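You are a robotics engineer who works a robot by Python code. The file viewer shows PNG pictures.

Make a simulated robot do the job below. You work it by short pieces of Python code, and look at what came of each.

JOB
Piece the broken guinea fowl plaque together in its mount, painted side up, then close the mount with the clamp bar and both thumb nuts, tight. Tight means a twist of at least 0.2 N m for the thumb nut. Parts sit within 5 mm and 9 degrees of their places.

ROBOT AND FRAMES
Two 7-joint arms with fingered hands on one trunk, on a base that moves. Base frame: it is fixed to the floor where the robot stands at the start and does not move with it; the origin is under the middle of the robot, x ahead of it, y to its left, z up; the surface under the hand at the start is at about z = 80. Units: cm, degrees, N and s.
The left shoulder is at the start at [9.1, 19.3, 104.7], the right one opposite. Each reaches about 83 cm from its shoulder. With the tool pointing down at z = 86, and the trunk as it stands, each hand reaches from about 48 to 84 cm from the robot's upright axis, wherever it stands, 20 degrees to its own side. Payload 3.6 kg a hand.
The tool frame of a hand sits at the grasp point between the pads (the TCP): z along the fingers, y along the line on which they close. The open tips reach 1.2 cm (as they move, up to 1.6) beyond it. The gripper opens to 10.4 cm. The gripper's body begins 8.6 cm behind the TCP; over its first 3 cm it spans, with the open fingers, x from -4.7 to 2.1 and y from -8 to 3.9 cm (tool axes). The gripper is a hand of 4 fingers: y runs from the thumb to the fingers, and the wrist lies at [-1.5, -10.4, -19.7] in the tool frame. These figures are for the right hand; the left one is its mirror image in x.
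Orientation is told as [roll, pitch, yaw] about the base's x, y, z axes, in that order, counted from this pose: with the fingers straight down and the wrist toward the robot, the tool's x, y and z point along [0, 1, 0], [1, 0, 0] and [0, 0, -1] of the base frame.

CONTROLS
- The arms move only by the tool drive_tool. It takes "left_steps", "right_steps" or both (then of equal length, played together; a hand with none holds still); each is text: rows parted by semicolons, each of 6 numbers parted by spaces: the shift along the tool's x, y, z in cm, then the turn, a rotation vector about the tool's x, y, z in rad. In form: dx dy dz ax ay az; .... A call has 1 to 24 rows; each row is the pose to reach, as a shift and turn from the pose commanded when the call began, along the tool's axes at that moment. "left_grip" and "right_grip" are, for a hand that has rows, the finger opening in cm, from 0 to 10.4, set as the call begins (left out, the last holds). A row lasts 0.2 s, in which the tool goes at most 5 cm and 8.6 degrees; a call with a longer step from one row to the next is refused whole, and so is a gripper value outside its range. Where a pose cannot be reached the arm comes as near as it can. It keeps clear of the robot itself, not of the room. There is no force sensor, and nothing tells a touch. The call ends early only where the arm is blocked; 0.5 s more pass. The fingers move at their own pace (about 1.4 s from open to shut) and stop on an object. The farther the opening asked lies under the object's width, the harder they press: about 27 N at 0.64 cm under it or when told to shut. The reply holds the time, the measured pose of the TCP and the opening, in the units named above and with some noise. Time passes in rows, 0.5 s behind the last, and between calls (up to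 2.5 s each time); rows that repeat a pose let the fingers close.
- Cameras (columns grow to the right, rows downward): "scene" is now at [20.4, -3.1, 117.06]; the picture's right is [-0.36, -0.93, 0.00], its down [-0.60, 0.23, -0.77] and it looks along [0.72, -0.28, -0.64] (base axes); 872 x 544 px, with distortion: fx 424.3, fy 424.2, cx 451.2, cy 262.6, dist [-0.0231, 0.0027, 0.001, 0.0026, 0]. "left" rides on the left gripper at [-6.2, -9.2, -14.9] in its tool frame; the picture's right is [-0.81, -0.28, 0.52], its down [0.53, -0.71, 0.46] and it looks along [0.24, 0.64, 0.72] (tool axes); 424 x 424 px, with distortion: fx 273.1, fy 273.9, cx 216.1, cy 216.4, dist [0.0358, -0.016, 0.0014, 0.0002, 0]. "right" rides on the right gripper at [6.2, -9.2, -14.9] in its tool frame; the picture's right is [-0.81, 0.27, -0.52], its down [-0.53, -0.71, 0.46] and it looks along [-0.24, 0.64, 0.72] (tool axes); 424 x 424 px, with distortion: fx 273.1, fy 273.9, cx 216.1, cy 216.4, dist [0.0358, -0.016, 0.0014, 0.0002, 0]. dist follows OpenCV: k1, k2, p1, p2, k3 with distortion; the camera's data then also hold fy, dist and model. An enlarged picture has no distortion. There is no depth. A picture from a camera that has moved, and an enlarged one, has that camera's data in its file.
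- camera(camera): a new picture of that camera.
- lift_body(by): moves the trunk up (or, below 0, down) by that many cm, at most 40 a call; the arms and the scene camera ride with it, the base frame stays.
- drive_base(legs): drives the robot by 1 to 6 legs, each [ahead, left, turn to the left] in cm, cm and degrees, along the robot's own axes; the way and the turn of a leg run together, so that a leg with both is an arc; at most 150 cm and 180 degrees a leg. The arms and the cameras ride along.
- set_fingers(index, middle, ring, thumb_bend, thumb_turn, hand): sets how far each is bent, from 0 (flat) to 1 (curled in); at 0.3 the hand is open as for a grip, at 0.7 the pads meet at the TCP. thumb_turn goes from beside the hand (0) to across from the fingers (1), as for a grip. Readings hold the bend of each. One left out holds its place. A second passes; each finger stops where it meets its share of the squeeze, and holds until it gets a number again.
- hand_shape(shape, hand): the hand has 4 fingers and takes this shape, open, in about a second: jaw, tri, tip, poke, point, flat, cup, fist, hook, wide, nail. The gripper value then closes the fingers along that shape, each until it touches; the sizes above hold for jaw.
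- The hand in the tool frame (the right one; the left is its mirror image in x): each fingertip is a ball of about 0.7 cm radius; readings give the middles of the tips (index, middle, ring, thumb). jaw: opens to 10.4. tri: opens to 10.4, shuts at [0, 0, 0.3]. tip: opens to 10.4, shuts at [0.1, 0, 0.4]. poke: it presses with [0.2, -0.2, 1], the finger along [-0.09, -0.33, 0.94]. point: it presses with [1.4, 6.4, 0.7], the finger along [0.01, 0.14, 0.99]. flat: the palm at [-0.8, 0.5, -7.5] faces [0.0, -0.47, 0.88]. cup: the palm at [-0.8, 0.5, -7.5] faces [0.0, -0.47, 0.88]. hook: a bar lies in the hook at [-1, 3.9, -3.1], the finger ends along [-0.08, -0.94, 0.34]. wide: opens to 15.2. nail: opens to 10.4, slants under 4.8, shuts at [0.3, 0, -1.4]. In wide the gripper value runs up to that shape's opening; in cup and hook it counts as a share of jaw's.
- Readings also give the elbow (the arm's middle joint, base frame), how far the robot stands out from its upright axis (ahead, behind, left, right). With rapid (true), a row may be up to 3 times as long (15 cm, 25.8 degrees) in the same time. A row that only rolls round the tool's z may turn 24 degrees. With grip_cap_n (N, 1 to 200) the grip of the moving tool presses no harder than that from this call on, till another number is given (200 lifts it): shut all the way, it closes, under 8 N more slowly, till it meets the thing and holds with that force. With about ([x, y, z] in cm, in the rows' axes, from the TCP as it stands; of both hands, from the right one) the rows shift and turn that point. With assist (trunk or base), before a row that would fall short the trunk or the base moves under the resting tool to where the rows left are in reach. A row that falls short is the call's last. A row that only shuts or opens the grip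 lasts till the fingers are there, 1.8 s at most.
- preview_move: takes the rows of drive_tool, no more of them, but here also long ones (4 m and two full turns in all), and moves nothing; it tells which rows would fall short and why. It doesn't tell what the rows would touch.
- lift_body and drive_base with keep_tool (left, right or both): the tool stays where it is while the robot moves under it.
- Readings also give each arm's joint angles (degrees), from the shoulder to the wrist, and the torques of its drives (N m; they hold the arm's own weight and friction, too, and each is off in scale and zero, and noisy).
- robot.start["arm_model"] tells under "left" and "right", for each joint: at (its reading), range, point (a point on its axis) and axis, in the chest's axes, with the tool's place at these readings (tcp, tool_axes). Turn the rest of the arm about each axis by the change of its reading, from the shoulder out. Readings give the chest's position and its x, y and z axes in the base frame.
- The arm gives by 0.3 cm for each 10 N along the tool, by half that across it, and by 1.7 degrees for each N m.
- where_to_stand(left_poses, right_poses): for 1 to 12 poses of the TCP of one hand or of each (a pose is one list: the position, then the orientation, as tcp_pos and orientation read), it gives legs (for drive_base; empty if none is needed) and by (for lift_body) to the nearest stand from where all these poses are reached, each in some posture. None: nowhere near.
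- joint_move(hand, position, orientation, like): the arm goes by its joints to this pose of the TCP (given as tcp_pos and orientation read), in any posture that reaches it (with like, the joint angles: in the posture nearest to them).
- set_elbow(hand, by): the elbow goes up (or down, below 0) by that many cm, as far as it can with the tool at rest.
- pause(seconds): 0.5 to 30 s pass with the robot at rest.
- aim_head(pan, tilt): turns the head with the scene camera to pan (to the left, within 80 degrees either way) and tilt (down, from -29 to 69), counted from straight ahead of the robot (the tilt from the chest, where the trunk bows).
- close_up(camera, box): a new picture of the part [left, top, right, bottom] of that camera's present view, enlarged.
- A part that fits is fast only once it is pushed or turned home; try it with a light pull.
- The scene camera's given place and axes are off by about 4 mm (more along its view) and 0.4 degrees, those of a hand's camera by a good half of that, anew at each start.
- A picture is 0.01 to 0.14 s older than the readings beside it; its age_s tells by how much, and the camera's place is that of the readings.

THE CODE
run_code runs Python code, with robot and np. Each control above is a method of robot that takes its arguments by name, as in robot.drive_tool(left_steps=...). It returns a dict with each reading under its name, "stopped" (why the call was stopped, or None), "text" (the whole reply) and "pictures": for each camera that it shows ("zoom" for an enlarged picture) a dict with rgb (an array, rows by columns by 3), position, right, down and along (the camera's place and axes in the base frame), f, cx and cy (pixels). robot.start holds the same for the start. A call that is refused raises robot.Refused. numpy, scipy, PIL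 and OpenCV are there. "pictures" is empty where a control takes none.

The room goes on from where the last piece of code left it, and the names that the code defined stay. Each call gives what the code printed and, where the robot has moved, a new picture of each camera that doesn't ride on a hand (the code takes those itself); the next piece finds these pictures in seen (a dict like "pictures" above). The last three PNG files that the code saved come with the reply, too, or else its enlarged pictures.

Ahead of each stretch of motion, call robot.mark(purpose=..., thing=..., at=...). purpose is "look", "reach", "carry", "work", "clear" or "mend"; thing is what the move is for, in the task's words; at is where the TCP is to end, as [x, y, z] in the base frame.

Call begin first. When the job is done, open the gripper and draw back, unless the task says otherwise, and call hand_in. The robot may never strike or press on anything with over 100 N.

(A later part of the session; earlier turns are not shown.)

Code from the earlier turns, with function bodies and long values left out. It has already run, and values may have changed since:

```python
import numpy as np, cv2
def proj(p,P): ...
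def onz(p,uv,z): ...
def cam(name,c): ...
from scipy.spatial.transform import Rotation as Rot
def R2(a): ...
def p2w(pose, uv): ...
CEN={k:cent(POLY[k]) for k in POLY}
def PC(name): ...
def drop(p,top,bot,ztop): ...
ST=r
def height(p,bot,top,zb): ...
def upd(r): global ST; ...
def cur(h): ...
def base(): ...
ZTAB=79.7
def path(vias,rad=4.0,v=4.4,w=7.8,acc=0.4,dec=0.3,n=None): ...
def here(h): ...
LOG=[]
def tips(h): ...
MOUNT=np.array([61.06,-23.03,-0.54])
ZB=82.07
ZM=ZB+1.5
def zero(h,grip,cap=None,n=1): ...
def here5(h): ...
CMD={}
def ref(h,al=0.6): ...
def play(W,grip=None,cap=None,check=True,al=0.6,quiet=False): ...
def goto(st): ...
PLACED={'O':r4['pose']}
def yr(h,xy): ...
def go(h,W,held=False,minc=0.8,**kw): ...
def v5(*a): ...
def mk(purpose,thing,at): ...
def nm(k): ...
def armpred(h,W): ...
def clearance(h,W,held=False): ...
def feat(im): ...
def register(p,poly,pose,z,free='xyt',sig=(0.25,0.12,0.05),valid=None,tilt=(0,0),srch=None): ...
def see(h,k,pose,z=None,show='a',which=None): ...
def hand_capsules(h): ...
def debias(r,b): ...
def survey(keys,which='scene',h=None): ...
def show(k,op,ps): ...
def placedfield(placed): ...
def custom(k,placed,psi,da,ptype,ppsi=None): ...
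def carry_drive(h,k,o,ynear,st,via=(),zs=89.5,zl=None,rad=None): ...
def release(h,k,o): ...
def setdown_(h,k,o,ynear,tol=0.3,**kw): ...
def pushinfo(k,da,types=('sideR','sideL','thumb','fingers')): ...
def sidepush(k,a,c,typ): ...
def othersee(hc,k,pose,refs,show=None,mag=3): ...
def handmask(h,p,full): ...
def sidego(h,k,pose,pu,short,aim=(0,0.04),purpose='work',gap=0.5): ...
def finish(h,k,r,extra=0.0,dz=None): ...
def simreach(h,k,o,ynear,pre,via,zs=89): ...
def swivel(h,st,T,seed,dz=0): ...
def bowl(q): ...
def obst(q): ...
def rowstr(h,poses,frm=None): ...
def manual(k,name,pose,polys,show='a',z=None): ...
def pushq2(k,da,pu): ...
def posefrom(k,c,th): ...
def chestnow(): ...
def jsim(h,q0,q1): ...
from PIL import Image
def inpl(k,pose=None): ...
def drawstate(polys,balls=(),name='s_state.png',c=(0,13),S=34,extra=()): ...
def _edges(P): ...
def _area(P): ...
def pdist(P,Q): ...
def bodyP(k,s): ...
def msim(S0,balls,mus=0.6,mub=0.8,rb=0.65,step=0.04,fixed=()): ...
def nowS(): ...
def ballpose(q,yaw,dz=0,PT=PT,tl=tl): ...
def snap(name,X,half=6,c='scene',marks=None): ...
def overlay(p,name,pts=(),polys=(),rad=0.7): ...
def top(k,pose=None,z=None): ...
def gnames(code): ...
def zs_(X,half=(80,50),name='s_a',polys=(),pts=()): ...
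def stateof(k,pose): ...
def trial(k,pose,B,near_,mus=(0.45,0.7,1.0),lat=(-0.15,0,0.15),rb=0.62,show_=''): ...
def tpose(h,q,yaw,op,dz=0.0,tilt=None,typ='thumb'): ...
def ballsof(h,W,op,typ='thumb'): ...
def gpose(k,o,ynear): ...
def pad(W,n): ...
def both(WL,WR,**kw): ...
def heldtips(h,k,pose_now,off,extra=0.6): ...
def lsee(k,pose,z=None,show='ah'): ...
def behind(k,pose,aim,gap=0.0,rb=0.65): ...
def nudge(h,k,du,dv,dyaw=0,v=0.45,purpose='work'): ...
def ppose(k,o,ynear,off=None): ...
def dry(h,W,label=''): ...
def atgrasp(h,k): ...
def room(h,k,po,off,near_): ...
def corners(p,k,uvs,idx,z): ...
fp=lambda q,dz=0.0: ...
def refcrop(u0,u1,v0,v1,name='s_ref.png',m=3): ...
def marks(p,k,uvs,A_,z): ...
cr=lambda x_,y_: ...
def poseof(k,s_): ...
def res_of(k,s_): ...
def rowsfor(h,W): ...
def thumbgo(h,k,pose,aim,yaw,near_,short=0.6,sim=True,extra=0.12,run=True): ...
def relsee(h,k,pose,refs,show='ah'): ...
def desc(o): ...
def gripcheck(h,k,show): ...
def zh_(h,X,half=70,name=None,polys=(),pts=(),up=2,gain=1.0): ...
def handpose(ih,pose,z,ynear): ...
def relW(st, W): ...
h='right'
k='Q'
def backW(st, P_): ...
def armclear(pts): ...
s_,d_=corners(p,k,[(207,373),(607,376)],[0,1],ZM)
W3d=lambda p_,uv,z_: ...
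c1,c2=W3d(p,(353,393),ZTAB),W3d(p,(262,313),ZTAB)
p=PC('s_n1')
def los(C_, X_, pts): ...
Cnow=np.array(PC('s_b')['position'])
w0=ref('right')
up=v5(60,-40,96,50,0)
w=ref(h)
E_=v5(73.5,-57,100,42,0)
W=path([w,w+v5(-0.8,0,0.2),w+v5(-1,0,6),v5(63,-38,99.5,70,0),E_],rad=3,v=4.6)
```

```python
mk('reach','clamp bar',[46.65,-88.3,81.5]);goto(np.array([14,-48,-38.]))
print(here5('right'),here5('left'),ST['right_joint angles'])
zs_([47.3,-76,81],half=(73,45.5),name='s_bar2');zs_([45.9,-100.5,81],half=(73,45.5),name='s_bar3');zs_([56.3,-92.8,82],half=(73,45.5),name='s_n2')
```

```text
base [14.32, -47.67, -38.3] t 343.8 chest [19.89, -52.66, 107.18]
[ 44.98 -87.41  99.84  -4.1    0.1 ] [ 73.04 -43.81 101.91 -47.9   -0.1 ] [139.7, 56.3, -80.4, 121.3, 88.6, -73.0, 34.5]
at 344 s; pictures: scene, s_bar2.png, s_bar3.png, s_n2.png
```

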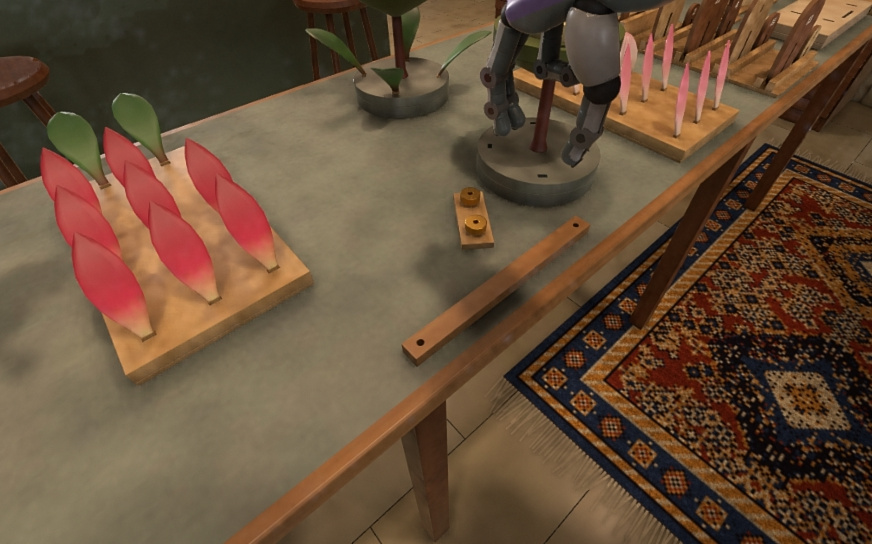

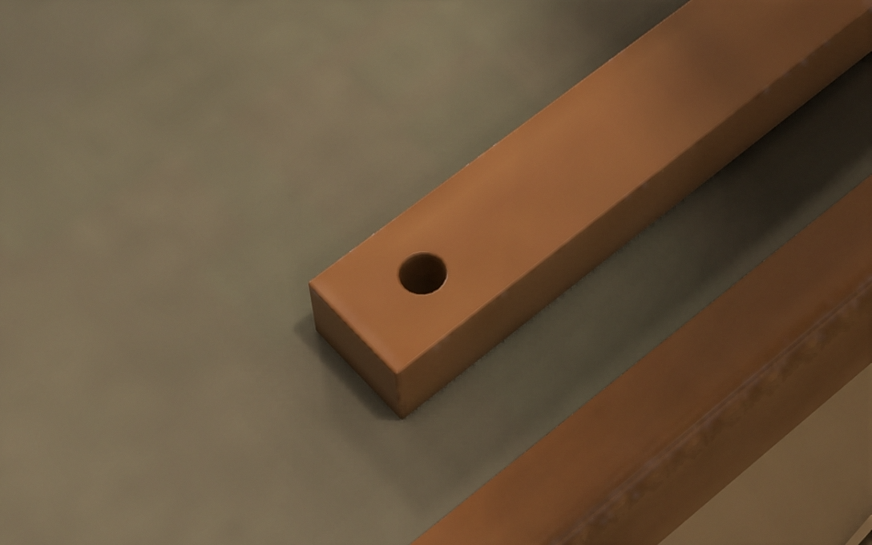

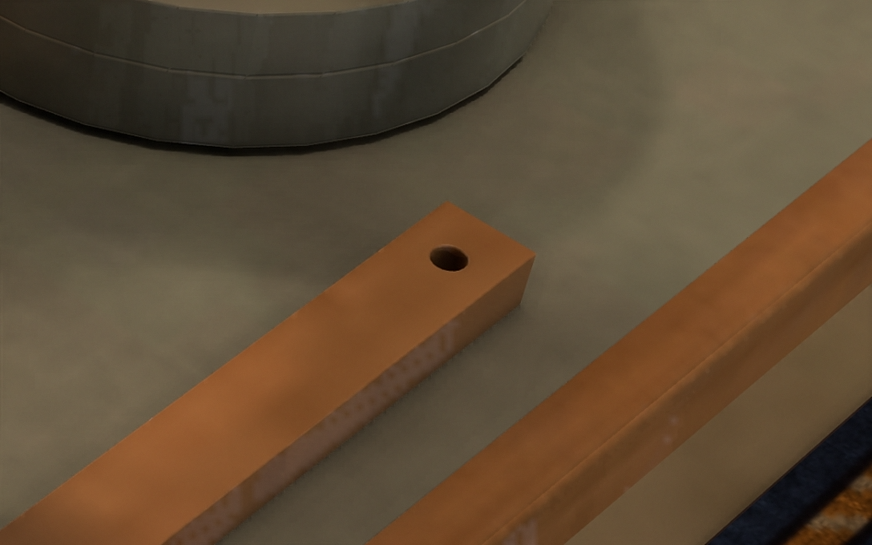

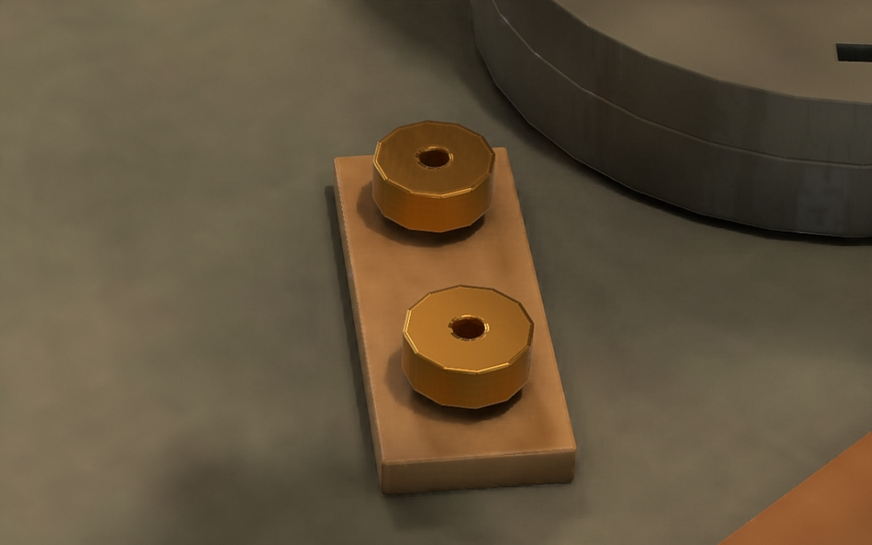

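```python
def rayw(p_,uv):
    C_=np.array(p_['position'],float);d_=W3d(p_,uv,80.0)-C_;return C_,d_/np.linalg.norm(d_)
def tri2(obs):
    A_=np.zeros((3,3));b_=np.zeros(3);R_=[rayw(*o_) for o_ in obs]
    for C_,d_ in R_: M_=np.eye(3)-np.outer(d_,d_);A_+=M_;b_+=M_@C_
    X_=np.linalg.solve(A_,b_);return X_,max(np.linalg.norm(np.cross(X_-C_,d_)) for C_,d_ in R_)
n1,n2=PC('s_n1'),PC('s_n2')
NA=tri2([(n1,(432.5,182)),(n2,(433.5,157.5))]);NB=tri2([(n1,(487.5,317.5)),(n2,(468.5,327))]);print('nuts',NA,NB)
print('plate corner',tri2([(n1,(367,413)),(n2,(381,461))]),tri2([(n1,(566,447)),(n2,(577,448))]),tri2([(n1,(345,443)),(n2,(383,494))]))
z_=NB[0][2];print('dia',np.linalg.norm(W3d(n2,(403,332),z_-0.05)-W3d(n2,(534,323),z_-0.05)),'hole',np.linalg.norm(W3d(n2,(452,328),z_)-W3d(n2,(485,326),z_)),np.linalg.norm(W3d(n2,(448,328),z_)-W3d(n2,(490,326),z_)))
print('head',drop(n2,np.array((478,373.)),np.array((476,409.)),z_))
b1,b2,b3=PC('s_bar1'),PC('s_bar2'),PC('s_bar3')
print('hole L',tri2([(b1,(403.5,284.5)),(b2,(422.5,273))]),'corner',tri2([(b1,(389,348)),(b2,(398,373))]),tri2([(b1,(297,263)),(b2,(309,283))]),tri2([(b1,(353,393)),(b2,(402,418))]))
for z_ in (81.36,81.46):
    hl,hr=W3d(b2,(422.5,273),z_),W3d(b3,(448.5,257),z_);print(z_,hl.round(2),hr.round(2),np.linalg.norm(hl-hr).round(3),'w',np.linalg.norm(W3d(b2,(398,373),z_)-W3d(b2,(309,283),z_)).round(2),np.linalg.norm(W3d(b3,(448,202),z_)-W3d(b3,(535,253),z_)).round(2),'hole',np.linalg.norm(W3d(b2,(398.5,274),z_)-W3d(b2,(447,272),z_)).round(2))
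```

```text
nuts (array([ 58.51138785, -95.10772451,  82.55871206]), np.float64(0.009302004590214977)) (array([ 54.28358715, -91.53571553,  82.53569564]), np.float64(0.00914199434740093))
plate corner (array([ 53.98141965, -88.66842488,  80.92872242]), np.float64(0.028801324590942486)) (array([ 51.41415626, -91.73457622,  80.90934463]), np.float64(0.008267852908184733)) (array([ 53.95988241, -88.69805397,  80.01233143]), np.float64(0.005492962227066302))
dia 2.693004752010887 hole 0.6764550786993289 0.8589869362901681
head 0.9900132524057881
hole L (array([ 47.19447476, -75.62202077,  81.47887451]), np.float64(0.0158170057570518)) corner (array([ 46.16172957, -74.12865935,  81.38930814]), np.float64(0.025241069023940674)) (array([ 48.40221382, -74.21897181,  81.45569267]), np.float64(0.008673777175664057)) (array([ 46.11867223, -74.05772695,  80.13122433]), np.float64(0.00939471048978329))
81.36 [ 47.27 -75.67  81.36] [  45.8  -100.74   81.36] 25.112 w 2.26 2.21 hole 0.79
81.46 [ 47.22 -75.63  81.46] [  45.75 -100.63   81.46] 25.042 w 2.26 2.2 hole 0.79
at 344 s; pictures: none, as the robot has not moved
```

```python
HB0=np.array([[47.21,-75.62],[45.74,-100.62]]);NUT={'A':NA[0],'B':NB[0]}
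G_=v5(HB0.mean(0),81.42,-3.37,0);w=ref(h);W1=path([w,G_+v5(0,0,6),G_],rad=2,dec=0.2);_=dry(h,W1)
mk('reach','clamp bar',G_);go(h,W1)
T=tips(h);ax=R2(-3.37)[:,0];print(((T[[0,1,3],:2]-G_[:2])@ax).round(2),(T[[0,1,3],2]-ZTAB).round(2),ST['right_joint angles'])
def bartop(hl,hr,z=None):
    hl,hr=np.array(hl,float),np.array(hr,float)
    if len(hl)==2: hl,hr=np.r_[hl,z],np.r_[hr,z]
    e=(hl-hr)/np.linalg.norm(hl-hr);n_=np.cross(e,[0,0,1]);n_/=np.linalg.norm(n_);a=np.radians(np.arange(0,360,20))
    return [np.array([hl+1.47*e+1.125*n_,hl+1.47*e-1.125*n_,hr-1.47*e-1.125*n_,hr-1.47*e+1.125*n_])]+[c_+0.395*(np.outer(np.cos(a),e)+np.outer(np.sin(a),n_)) for c_ in (hl,hr)]
p2=zh_(h,np.r_[G_[:2],81.4],half=110,polys=bartop(*HB0,81.46),pts=T,gain=1.3)
p=zs_(np.r_[G_[:2],81.4],half=(120,75),polys=bartop(*HB0,81.46),pts=T)
```

```text
rows 8 max err 0.0 at 6 max joint step 5.0 end [115.0, 57.0, -89.0, 123.0, 60.0, -57.0, 39.0] {}
t=345.7 right rows 8 at [ 46.66 -88.08  81.48  -3.6   -0.2 ] err [ 0.18  0.04  0.06 -0.23 -0.2 ] open 4.58
[ 3.21  3.29 -2.91] [1.13 1.18 1.15] [119.1, 56.8, -92.1, 123.1, 60.9, -55.3, 39.8]
at 346 s; pictures: scene, r_z.png, s_a.png
```

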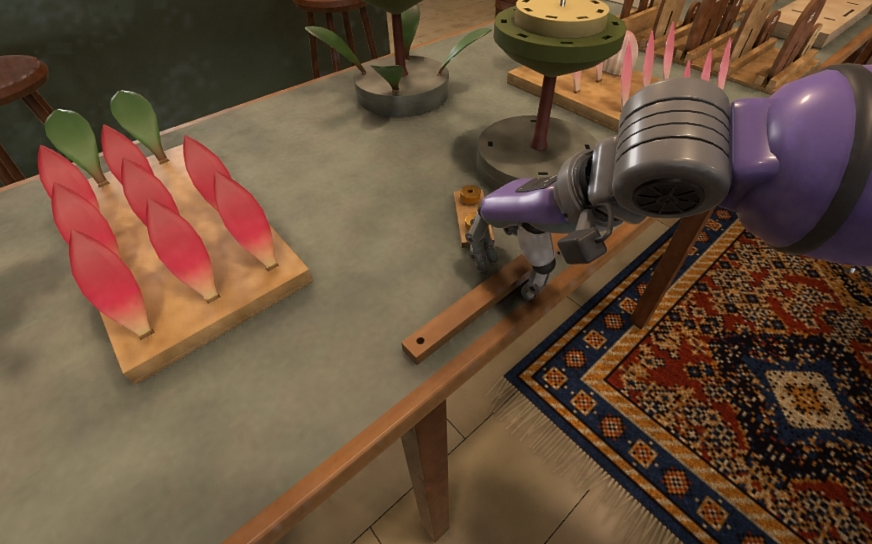

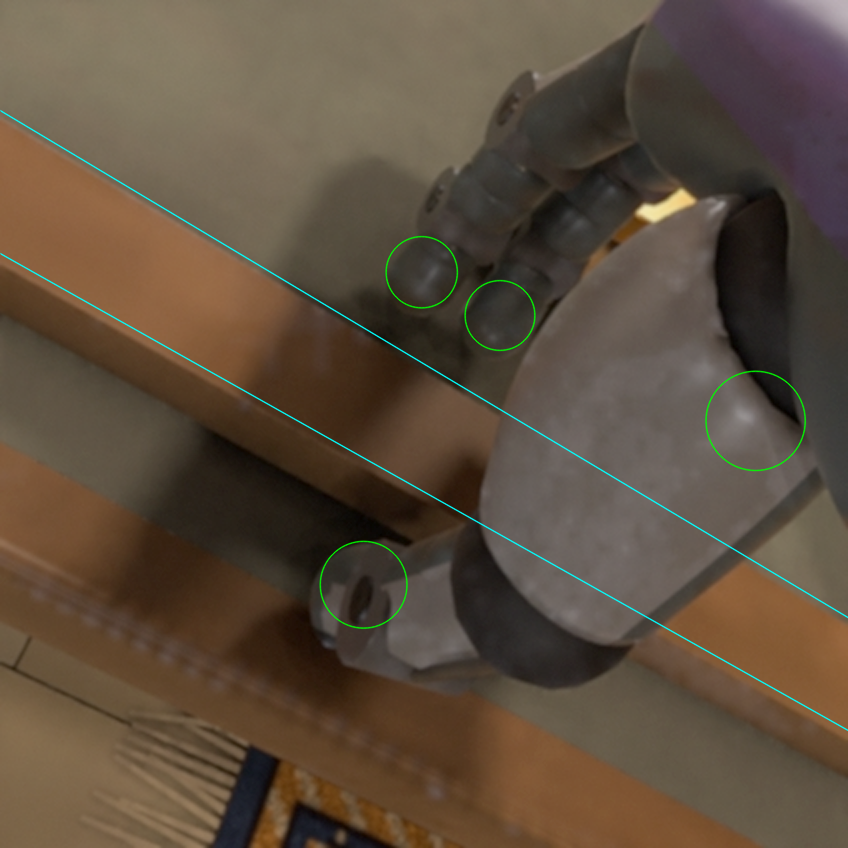

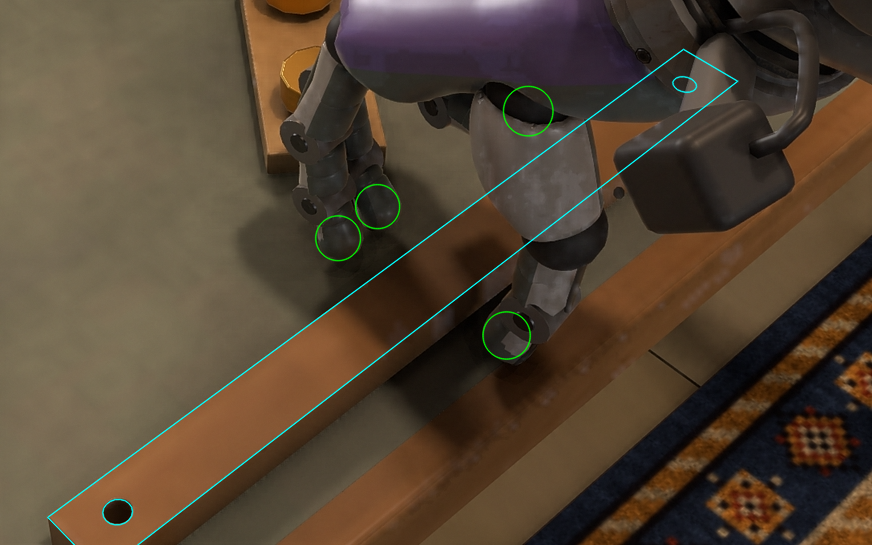

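```python
_=zero(h,0,cap=14);print(ST['right_fingertips'])
p=zs_([47.3,-76,81],half=(73,45.5),name='s_bar4',polys=bartop(*HB0,81.46))
p2=zh_(h,np.r_[G_[:2],81.4],half=110,polys=bartop(*HB0,81.46),pts=tips(h),gain=1.3)
```

```text
t=347.4 right grip 0 -> 1.8 [46.65, -88.04, 81.48]
[[0.82, 1.48, 0.34], [-0.87, 1.45, 0.5], [-2.5, -0.71, -5.45], [-0.04, -2.21, 0.29]]
at 347 s; pictures: scene, s_bar4.png, r_z.png
```

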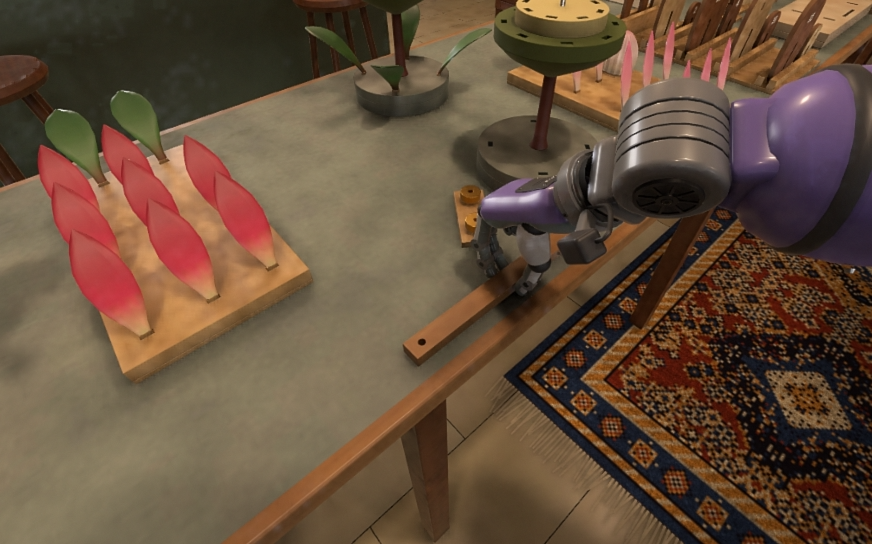

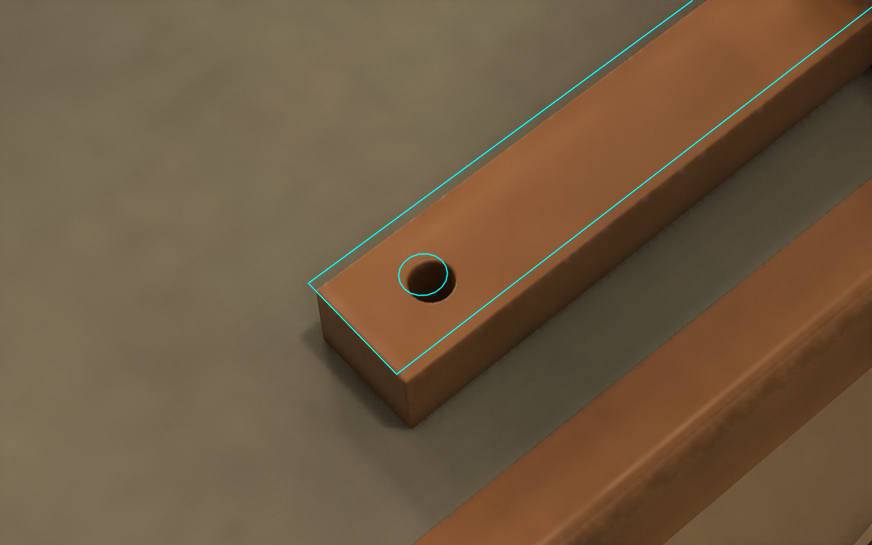

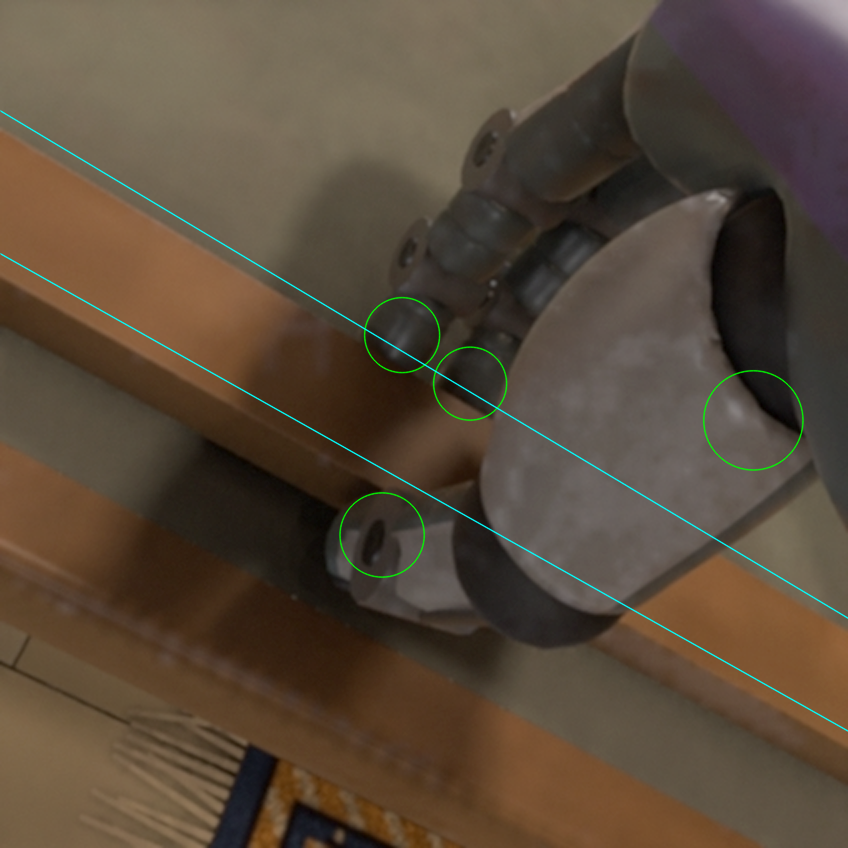

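```python
st6=np.array([7,-22,0.]);STUD=np.array([[59.85,-10.5],[59.65,-35.5]])
PBAR=v5(STUD.mean(0)+[0.35,0],86.6,-0.5,0)
b_=base();relp=R2(-st6[2])@(PBAR[:2]-st6[:2]);E_=v5(b_[:2]+R2(b_[2])@relp,96,PBAR[3]-st6[2]+b_[2],0)
w=ref(h);W=path([w,w+v5(0,0,11),E_],rad=4,v=3.5,w=6,acc=0.25,dec=0.3);_=dry(h,W)
mk('carry','clamp bar',PBAR);go(h,W,held=True);print(ST['right_opening'],ST['right_fingertips'],here5(h))
```

```text
rows 12 max err 0.0 at 0 max joint step 9.0 end [137.0, 26.0, -85.0, 111.0, 67.0, -92.0, 84.0] {}
t=350.7 right rows 12 at [ 55.31 -81.37  96.05 -38.6    0.1 ] err [-0.05 -0.02  0.05  0.2   0.1 ] open 1.81
1.81 [[0.8, 1.45, 0.44], [-0.87, 1.46, 0.42], [-2.42, -0.4, -6.6], [-0.01, -1.87, 0.33]] [ 55.31 -81.37  96.05 -38.6    0.1 ]
at 351 s; pictures: scene
```

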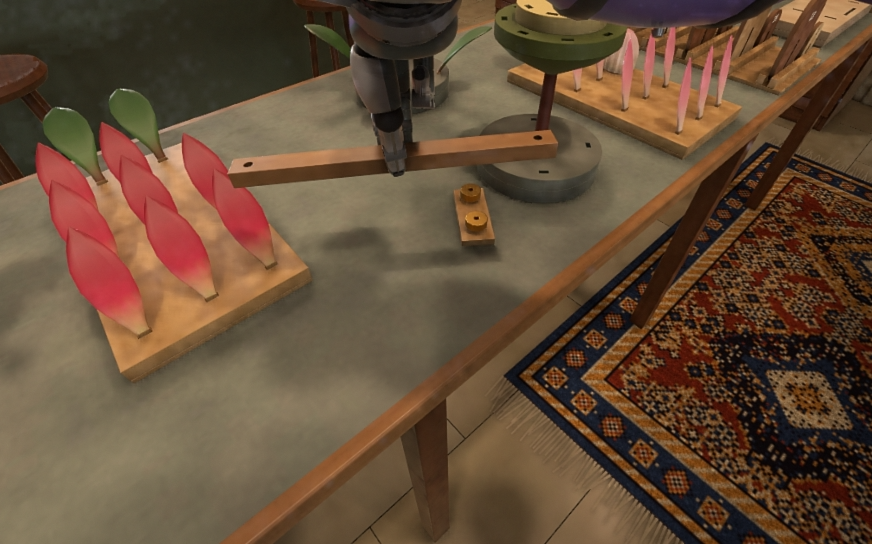

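```python
goto(st6);print(here5('right'),here5('left'),ST['right_opening'],ST['right_fingertips'])
c_=here(h);ey=cur(h)[1][:,0]
zs_(c_[:3]+12.5*ey,half=(73,45.5),name='s_hl');zs_(c_[:3]-12.5*ey,half=(73,45.5),name='s_hr')
zs_([59.85,-10.5,83.5],half=(73,45.5),name='s_sl2');zs_([59.65,-35.5,83.5],half=(73,45.5),name='s_sr2')
a_=np.hstack([PC('s_sl2')['rgb'][100:450,236:636],PC('s_sr2')['rgb'][100:450,236:636]]);Image.fromarray(a_).save('s_studs.png')
import os
for n_ in ('s_sl2.png','s_sr2.png'): os.remove(n_)
```

```text
base [7.34, -22.58, -0.2] t 353.4 chest [14.47, -22.72, 106.57]
[ 60.08 -23.37  95.96  -0.5   -0.  ] [ 50.77  17.   101.88  -9.9   -0.2 ] 1.8 [[0.8, 1.45, 0.44], [-0.95, 1.44, 0.26], [-2.42, -0.4, -6.6], [-0.01, -1.87, 0.33]]
at 353 s; pictures: scene, s_hl.png, s_hr.png, s_studs.png
```

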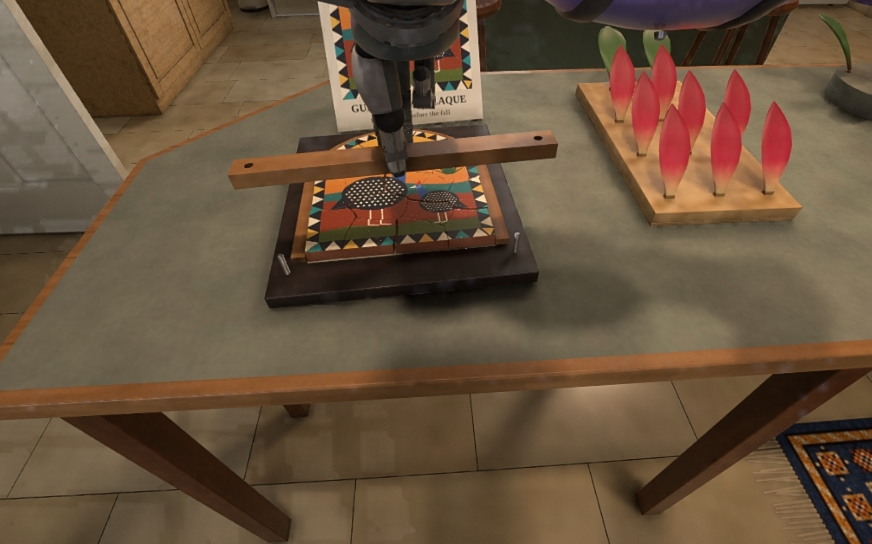

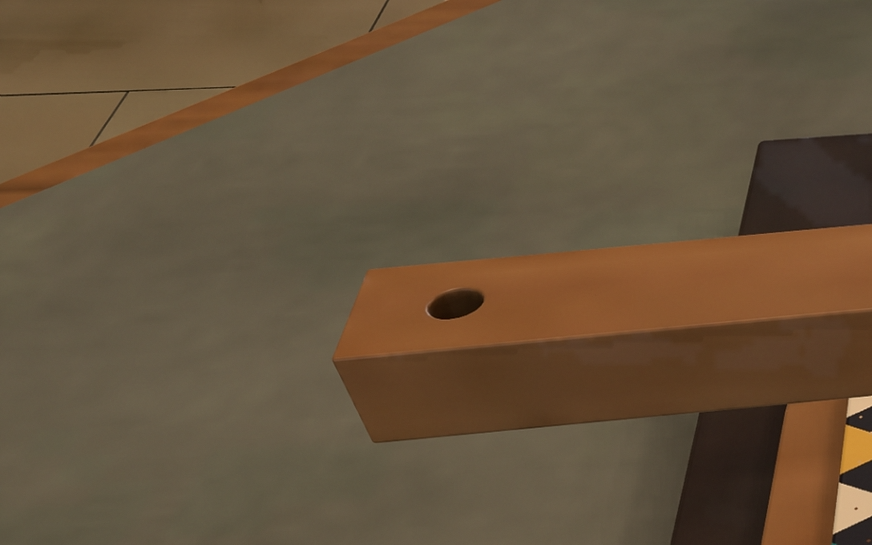

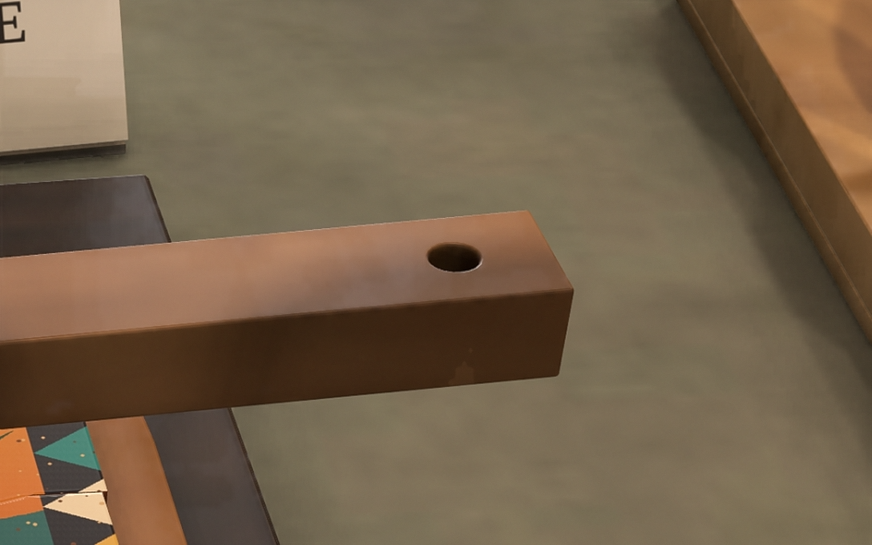

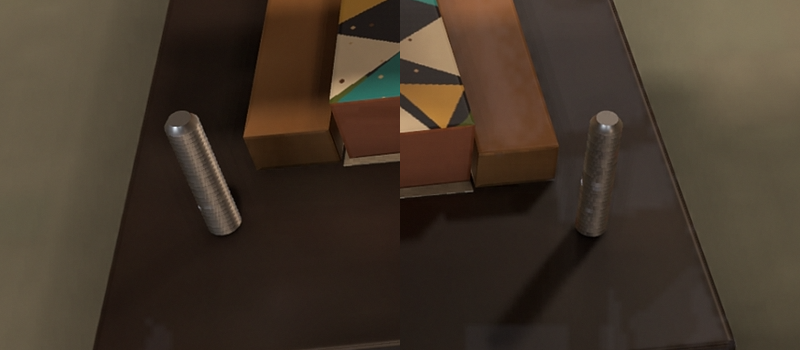

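```python
from scipy.optimize import least_squares as lsq
def barpts(x_,dims):
    e_,w_,t_=dims;Lh=12.515;R_=Rot.from_euler('xyz',x_[3:6],degrees=True).as_matrix()
    M_={'Lfar':(w_/2,Lh+e_,0),'Lnear':(-w_/2,Lh+e_,0),'Lbot':(-w_/2,Lh+e_,-t_),'Lhole':(0,Lh,0),'Rfar':(w_/2,-Lh-e_,0),'Rnear':(-w_/2,-Lh-e_,0),'Rbot':(-w_/2,-Lh-e_,-t_),'Rhole':(0,-Lh,0),'Lunder':(0,Lh,-t_),'Runder':(0,-Lh,-t_)}
    return {k_:x_[:3]+R_@np.array(v_) for k_,v_ in M_.items()}
BD=np.array([1.47,2.25,1.47])
def barfit(obs,x0,freedims=False,zs=0.3,rs=1.0):
    def f_(x_):
        P_=barpts(x_,x_[6:9] if freedims else BD);r_=np.concatenate([(proj(p_,P_[k_])-np.array(uv))/1.0 for p_,k_,uv in obs])
        return np.r_[r_,(x_[2]-x0[2])/zs,(x_[3]-x0[3])/rs,(x_[4]-x0[4])/3.0,((x_[6:9]-BD)/0.05 if freedims else [])]
    s2=lsq(f_,np.r_[x0,BD] if freedims else x0);cov=np.linalg.inv(s2.jac.T@s2.jac);return s2.x,np.sqrt(np.diag(cov)),np.abs(s2.fun[:2*len(obs)]).max()
pl_,pr_=PC('s_hl'),PC('s_hr')
obs=[(pl_,'Lfar',(369,269)),(pl_,'Lnear',(332,360)),(pl_,'Lbot',(373,442)),(pl_,'Lhole',(455,304)),(pr_,'Rfar',(529,210)),(pr_,'Rnear',(574,289)),(pr_,'Rbot',(559,376)),(pr_,'Rhole',(454.5,257.5))]
xb,sd,mx=barfit(obs,np.r_[c_[:3],0,0,-0.5],True);print(xb.round(3),sd.round(3),mx,c_)
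SL=W3d(PC('s_sl2'),(414.5,218),84.9);SR=W3d(PC('s_sr2'),(443,218),84.9);print(SL.round(3),SR.round(3),np.linalg.norm(SL-SR))
print('tri R',tri2([(PC('s_sr2'),(443,218)),(PC('s_sr1'),(425,219))]))
print('feet',W3d(PC('s_sl2'),(225+236,224+100),ZB).round(2),W3d(PC('s_sr2'),(591.5-164,226+100),ZB).round(2))
```

```text
[ 59.813 -23.526  96.003  -1.284   0.578  -0.487   1.468   2.286   1.447] [0.027 0.031 0.017 0.197 0.423 0.305 0.013 0.023 0.014] 0.7421028456535623 [ 60.08 -23.37  95.96  -0.5 ]
[ 59.873 -10.48   84.9  ] [ 59.633 -35.48   84.9  ] 25.00164306845531
tri R (array([ 59.74561495, -35.51846923,  84.79407723]), np.float64(0.003550396085634704))
feet [ 59.9  -10.47  82.07] [ 59.68 -35.52  82.07]
at 353 s; pictures: none, as the robot has not moved
```

```python
def barpoly(x_):
    P_=barpts(x_,BD);R_=Rot.from_euler('xyz',x_[3:6],degrees=True).as_matrix();a=np.radians(np.arange(0,360,20))
    seg=lambda a_,b_:np.linspace(P_[a_],P_[b_],30)
    return [np.vstack([seg('Lfar','Rfar'),seg('Rnear','Lnear')]),np.vstack([seg('Lnear','Rnear'),seg('Rbot','Lbot')])]+[P_[k_]+0.395*(np.outer(np.cos(a),R_[:,0])+np.outer(np.sin(a),R_[:,1])) for k_ in ('Lhole','Rhole')]
BD=np.array([1.47,2.27,1.46])
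b_=cam('r_a','right');p2=PC('r_a');overlay(p2,'r_a.png',(),barpoly(xb));Image.open('r_a.png').resize((848,848),Image.BICUBIC).save('r_a.png')
b_=cam('l_a','left');p3=PC('l_a');overlay(p3,'l_a.png',(),barpoly(xb)[2:]);Image.open('l_a.png').resize((848,848),Image.BICUBIC).save('l_a.png')
```

```text
at 353 s; pictures: r_a.png, l_a.png
```

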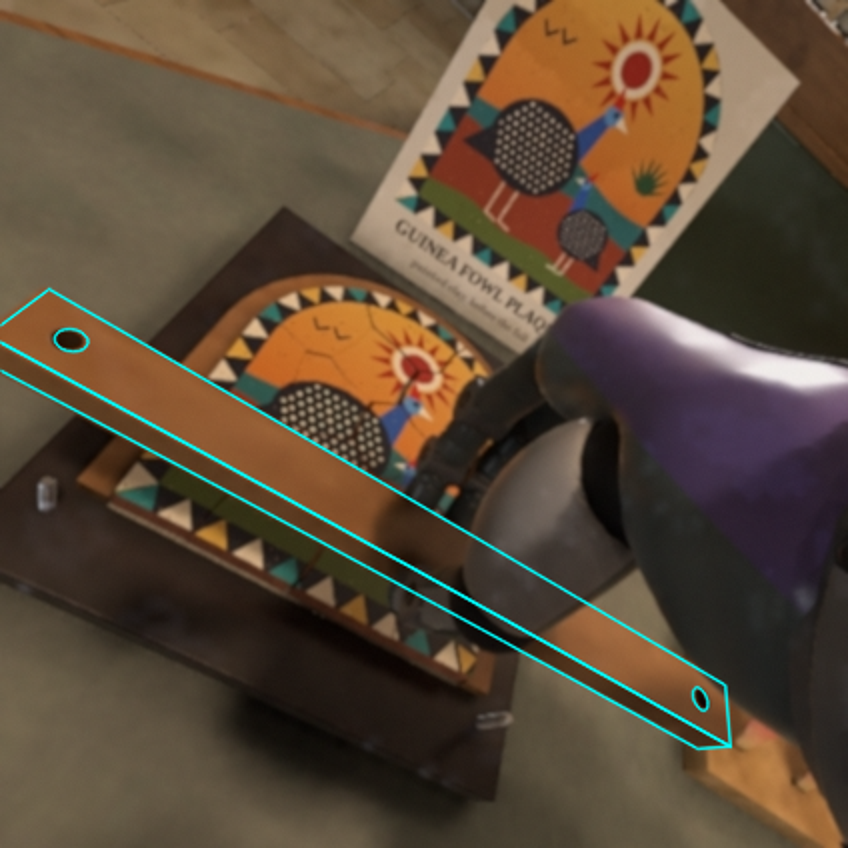

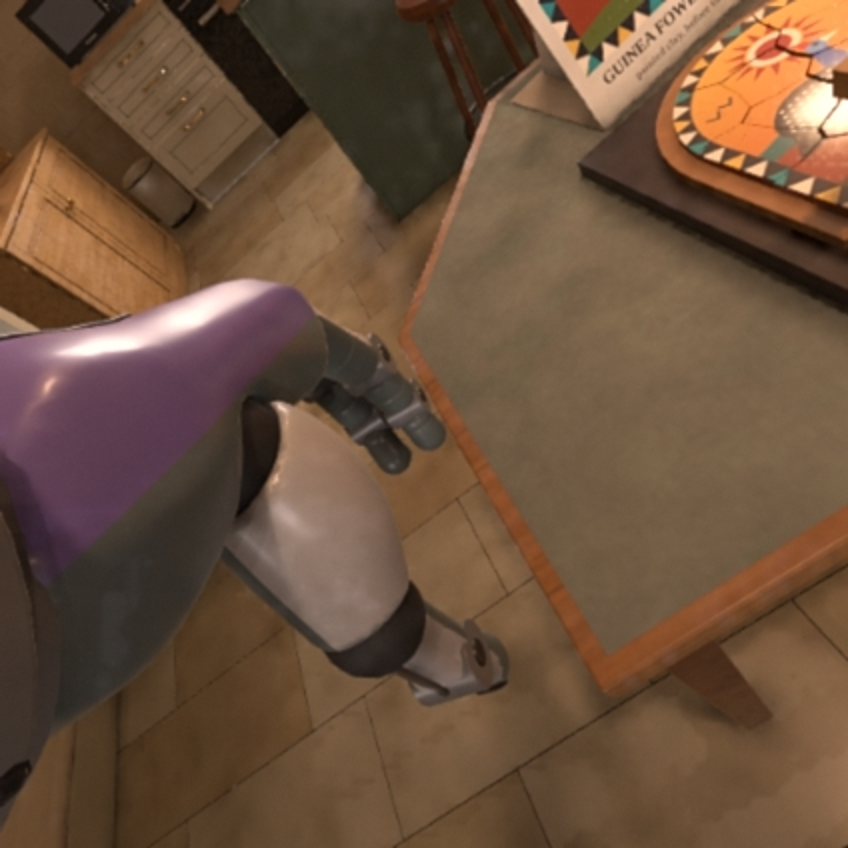

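```python
def mosaic(ps,name='s_m.png',polys=None,pts=None):
    ims=[]
    for i,p_ in enumerate(ps):
        overlay(p_,'tmp.png',() if pts is None else pts,() if polys is None else polys);im=np.array(Image.open('tmp.png'));ims.append(im)
    os.remove('tmp.png');Hh=max(i_.shape[0] for i_ in ims);ims=[np.vstack([i_,np.zeros((Hh-i_.shape[0],i_.shape[1],3),np.uint8)]) for i_ in ims]
    Image.fromarray(np.hstack(ims)).save(name)
def zq(h,X,name,half=36,gain=1.3):
    p_=zh_(h,X,half=half,name=name,up=1,gain=gain);os.remove(name+'.png');return p_
P_=barpts(xb,BD);qa,qb,qc,qd=zq(h,P_['Lhole'],'r_1'),zq(h,P_['Rhole'],'r_2'),zq(h,SL,'r_3'),zq(h,SR,'r_4')
mosaic([qa,qb],'r_m1.png');mosaic([qc,qd],'r_m2.png');print(proj(qa,P_['Lhole']),proj(qb,P_['Rhole']),proj(qc,SL),proj(qd,SR))
```

```text
[206.66762168 212.42750642] [212.28522465 212.27403336] [147.55623007 210.98834162] [211.36053607 213.0162319 ]
at 353 s; pictures: r_m1.png, r_m2.png
```

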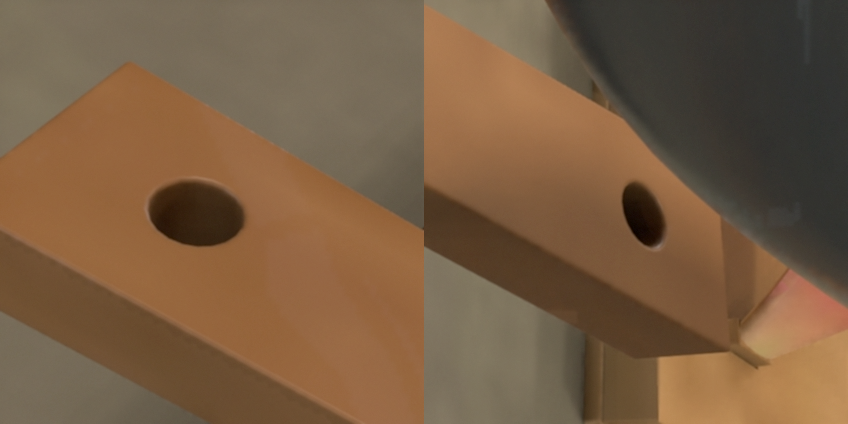

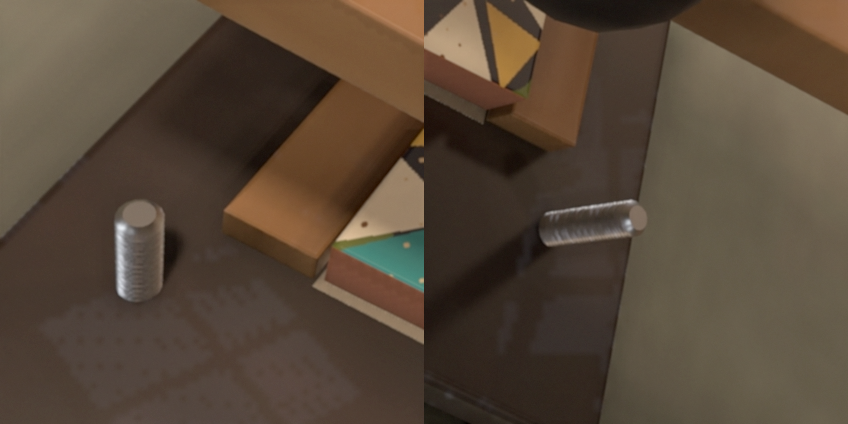

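```python
SL=np.array([59.89,-10.48,84.86]);SR=np.array([59.67,-35.50,84.86])
def moved(p_,c6):
    q_=dict(p_);R_=Rot.from_rotvec(np.radians(c6[3:6])).as_matrix();q_['position']=np.array(p_['position'])+c6[:3]
    for k_ in ('right','down','along'): q_[k_]=R_@np.array(p_[k_])
    return q_
def jointfit(sobs,hobs,x0,zs=0.3,rs=1.0,sh=2.0):
    def f_(x_):
        P_=barpts(x_,BD);P_.update(SL=SL,SR=SR,FL=np.r_[SL[:2],ZB],FR=np.r_[SR[:2],ZB])
        r1=[(proj(moved(p_,np.r_[x_[12:15],0,0,0]),P_[k_] if isinstance(k_,str) else np.array(k_))-np.array(uv))/1.0 for p_,k_,uv in sobs]
        r2=[(proj(moved(p_,x_[6:12]),P_[k_] if isinstance(k_,str) else np.array(k_))-np.array(uv))/sh for p_,k_,uv in hobs]
        return np.r_[np.concatenate(r1+r2),(x_[2]-x0[2])/zs,(x_[3]-x0[3])/rs,(x_[4]-x0[4])/3.0,x_[6:9]/0.2,x_[9:12]/0.3,x_[12:15]/0.04]
    s2=lsq(f_,np.r_[x0,np.zeros(9)]);cov=np.linalg.inv(s2.jac.T@s2.jac);n_=2*(len(sobs)+len(hobs))
    print('bar',s2.x[:6].round(2),'sd',np.sqrt(np.diag(cov))[:6].round(2),'cam',s2.x[6:].round(2),'res',np.abs(s2.fun[:n_]).max().round(1));return s2.x[:6]
sobs=obs+[(PC('s_sl2'),'SL',(414.5,218)),(PC('s_sr2'),'SR',(443,218))]
hobs=[(qa,'Lhole',(195.5,212)),(qa,'Lfar',(128,62)),(qb,'Rhole',(220,215)),(qb,'Rnear',(309,351)),(qb,'Rbot',(216,358)),(qc,'SL',(139.5,213)),(qd,'SR',(214,218))]
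xb=jointfit(sobs,hobs,np.r_[c_[:3],0,0,-0.5])
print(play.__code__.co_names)
```

```text
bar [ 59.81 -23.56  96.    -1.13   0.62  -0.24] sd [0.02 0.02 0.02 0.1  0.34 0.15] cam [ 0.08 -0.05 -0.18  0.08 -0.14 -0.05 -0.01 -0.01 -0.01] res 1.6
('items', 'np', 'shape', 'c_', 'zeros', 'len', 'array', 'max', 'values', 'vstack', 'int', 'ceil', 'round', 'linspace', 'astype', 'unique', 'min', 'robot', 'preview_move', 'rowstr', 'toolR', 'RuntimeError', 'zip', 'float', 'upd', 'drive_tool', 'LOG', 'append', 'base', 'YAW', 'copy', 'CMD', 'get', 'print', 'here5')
at 353 s; pictures: none, as the robot has not moved
```

```python
def rrows(h,D):
    R_=cur(h)[1];return '; '.join(' '.join(f'{x_:.4f}' for x_ in np.r_[R_.T@d_[:3],R_.T@np.radians(d_[3:6])]) for d_ in np.array(D,float))
def prof(n,a=0.35):  # smooth 0..1 profile over n rows
    t=np.arange(1,n+1)/n;return t*t*(3-2*t)*(1-a)+t*a
def rmove(D,grip=None,cap=None,**kw):
    for h_,d_ in D.items(): kw[h_+'_steps']=rrows(h_,d_);CMD.pop(h_,None)
    for h_,g_ in (grip or {}).items(): kw[h_+'_grip']=float(g_)
    if cap: kw['grip_cap_n']=cap
    r_=upd(robot.drive_tool(**kw));LOG.append(r_)
    print(f"t={r_['time']}",r_['stopped'] or '',*[f"{h_} {r_[h_+'_tcp_pos']} {r_[h_+'_orientation']} open {r_[h_+'_opening']}" for h_ in D]);return r_
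tgt=np.r_[(SL+SR)[:2]/2,86.67,0,0.6,-0.5];d6=tgt-xb;d6[4]=0;print(d6.round(2))
mk('carry','clamp bar',here(h)[:3]+d6[:3])
pf=np.array([0.14,0.42,0.68,0.86,0.96,1.0]);D=np.outer(np.minimum(1,pf*1.3),d6);D[:,2]=pf*d6[2]
_=rmove({h:D});xb2=xb+d6
P_=barpts(xb2,BD)
zs_(SL,half=(73,45.5),name='s_hl');zs_(SR,half=(73,45.5),name='s_hr')
qa,qb=zq(h,SL+[0,0,0.3],'r_1',half=60),zq(h,SR+[0,0,0.3],'r_2',half=45);mosaic([qa,qb],'r_m1.png')
```

```text
[-0.03  0.57 -9.33  1.13  0.   -0.26]
t=355.0  right [59.88, -22.75, 86.61] [1.4, -0.2, -1.0] open 1.8
at 355 s; pictures: scene, s_hl.png, s_hr.png, r_m1.png
```

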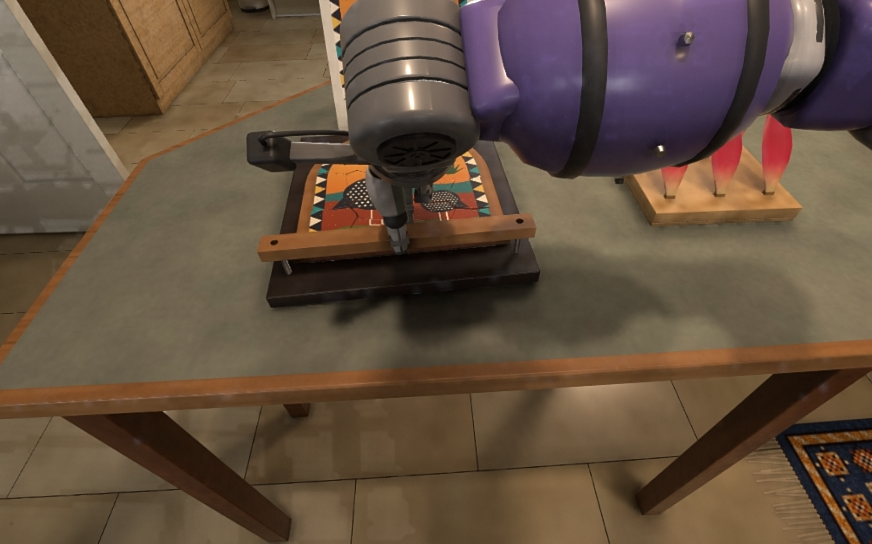

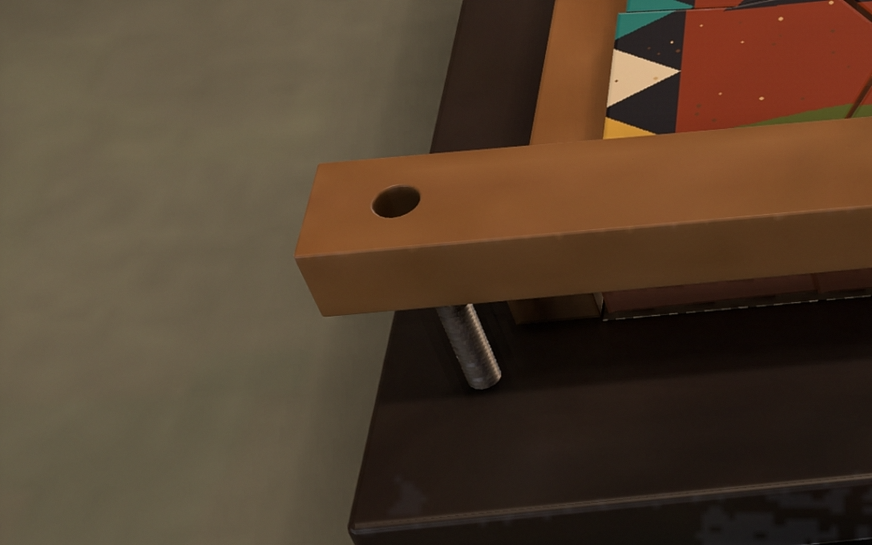

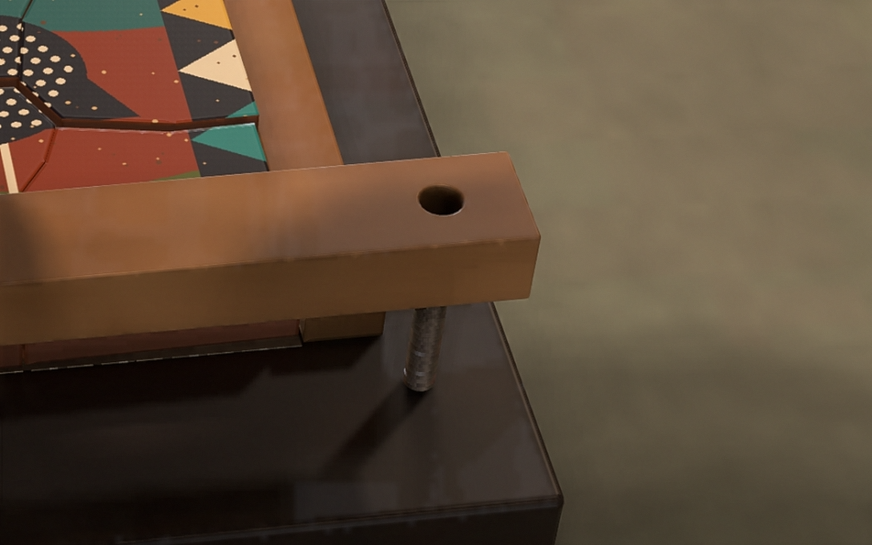

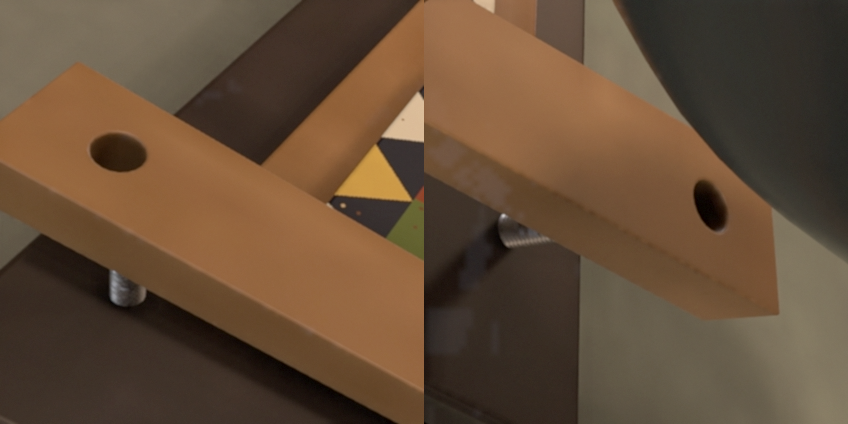

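```python
pl_,pr_=PC('s_hl'),PC('s_hr')
sobs=[(pl_,'Lfar',(319,164)),(pl_,'Lnear',(295,259)),(pl_,'Lbot',(324,316)),(pl_,'Lhole',(396.5,201.5)),(pl_,'FL',(485.5,378)),(pr_,'Rfar',(509,151)),(pr_,'Rnear',(541,236)),(pr_,'Rbot',(529,297)),(pr_,'Rhole',(441.5,200)),(pr_,'FR',(419,381))]
hobs=[(qa,'Lhole',(118.5,152)),(qa,'Lfar',(76,63)),(qa,'FL',(128,292)),(qb,'Rhole',(287,206)),(qb,'Rnear',(355,314)),(qb,'Rbot',(281,320)),(qb,'FR',(85,230))]
xb=jointfit(sobs,hobs,xb2);P_=barpts(xb,BD);print((P_['Lunder']-SL).round(2),(P_['Runder']-SR).round(2))
print(proj(pl_,np.r_[SL[:2],ZB]),proj(pr_,np.r_[SR[:2],ZB]))
```

```text
bar [ 59.65 -22.83  86.74  -0.08  -0.23  -0.58] sd [0.02 0.02 0.02 0.16 0.47 0.17] cam [ 0.02 -0.07 -0.09  0.03  0.08  0.01 -0.01  0.01  0.  ] res 1.4
[-0.11  0.16  0.4 ] [-0.14  0.15  0.44]
[484.34601643 378.40895722] [418.50059914 381.12903852]
at 355 s; pictures: none, as the robot has not moved
```

```python
d6=np.array([0.125,-0.155,0,0,0,0.06]);D=np.array([d6*0.7,d6,d6,d6,d6]);D[:,2]=[-0.05,-0.15,-0.35,-0.58,-0.78]
_=rmove({h:D});xb2=xb+D[-1]
def barpics(x_):
    zs_(SL,half=(73,45.5),name='s_hl',polys=barpoly(x_));zs_(SR,half=(73,45.5),name='s_hr',polys=barpoly(x_))
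    a_,b_=zq(h,SL+[0,0,0.3],'r_1',half=60),zq(h,SR+[0,0,0.3],'r_2',half=45);mosaic([a_,b_],'r_m1.png');return a_,b_
qa,qb=barpics(xb2)
```

```text
t=357.1  right [60.01, -22.87, 85.83] [1.4, -0.2, -1.0] open 1.8
at 357 s; pictures: scene, s_hl.png, s_hr.png, r_m1.png
```

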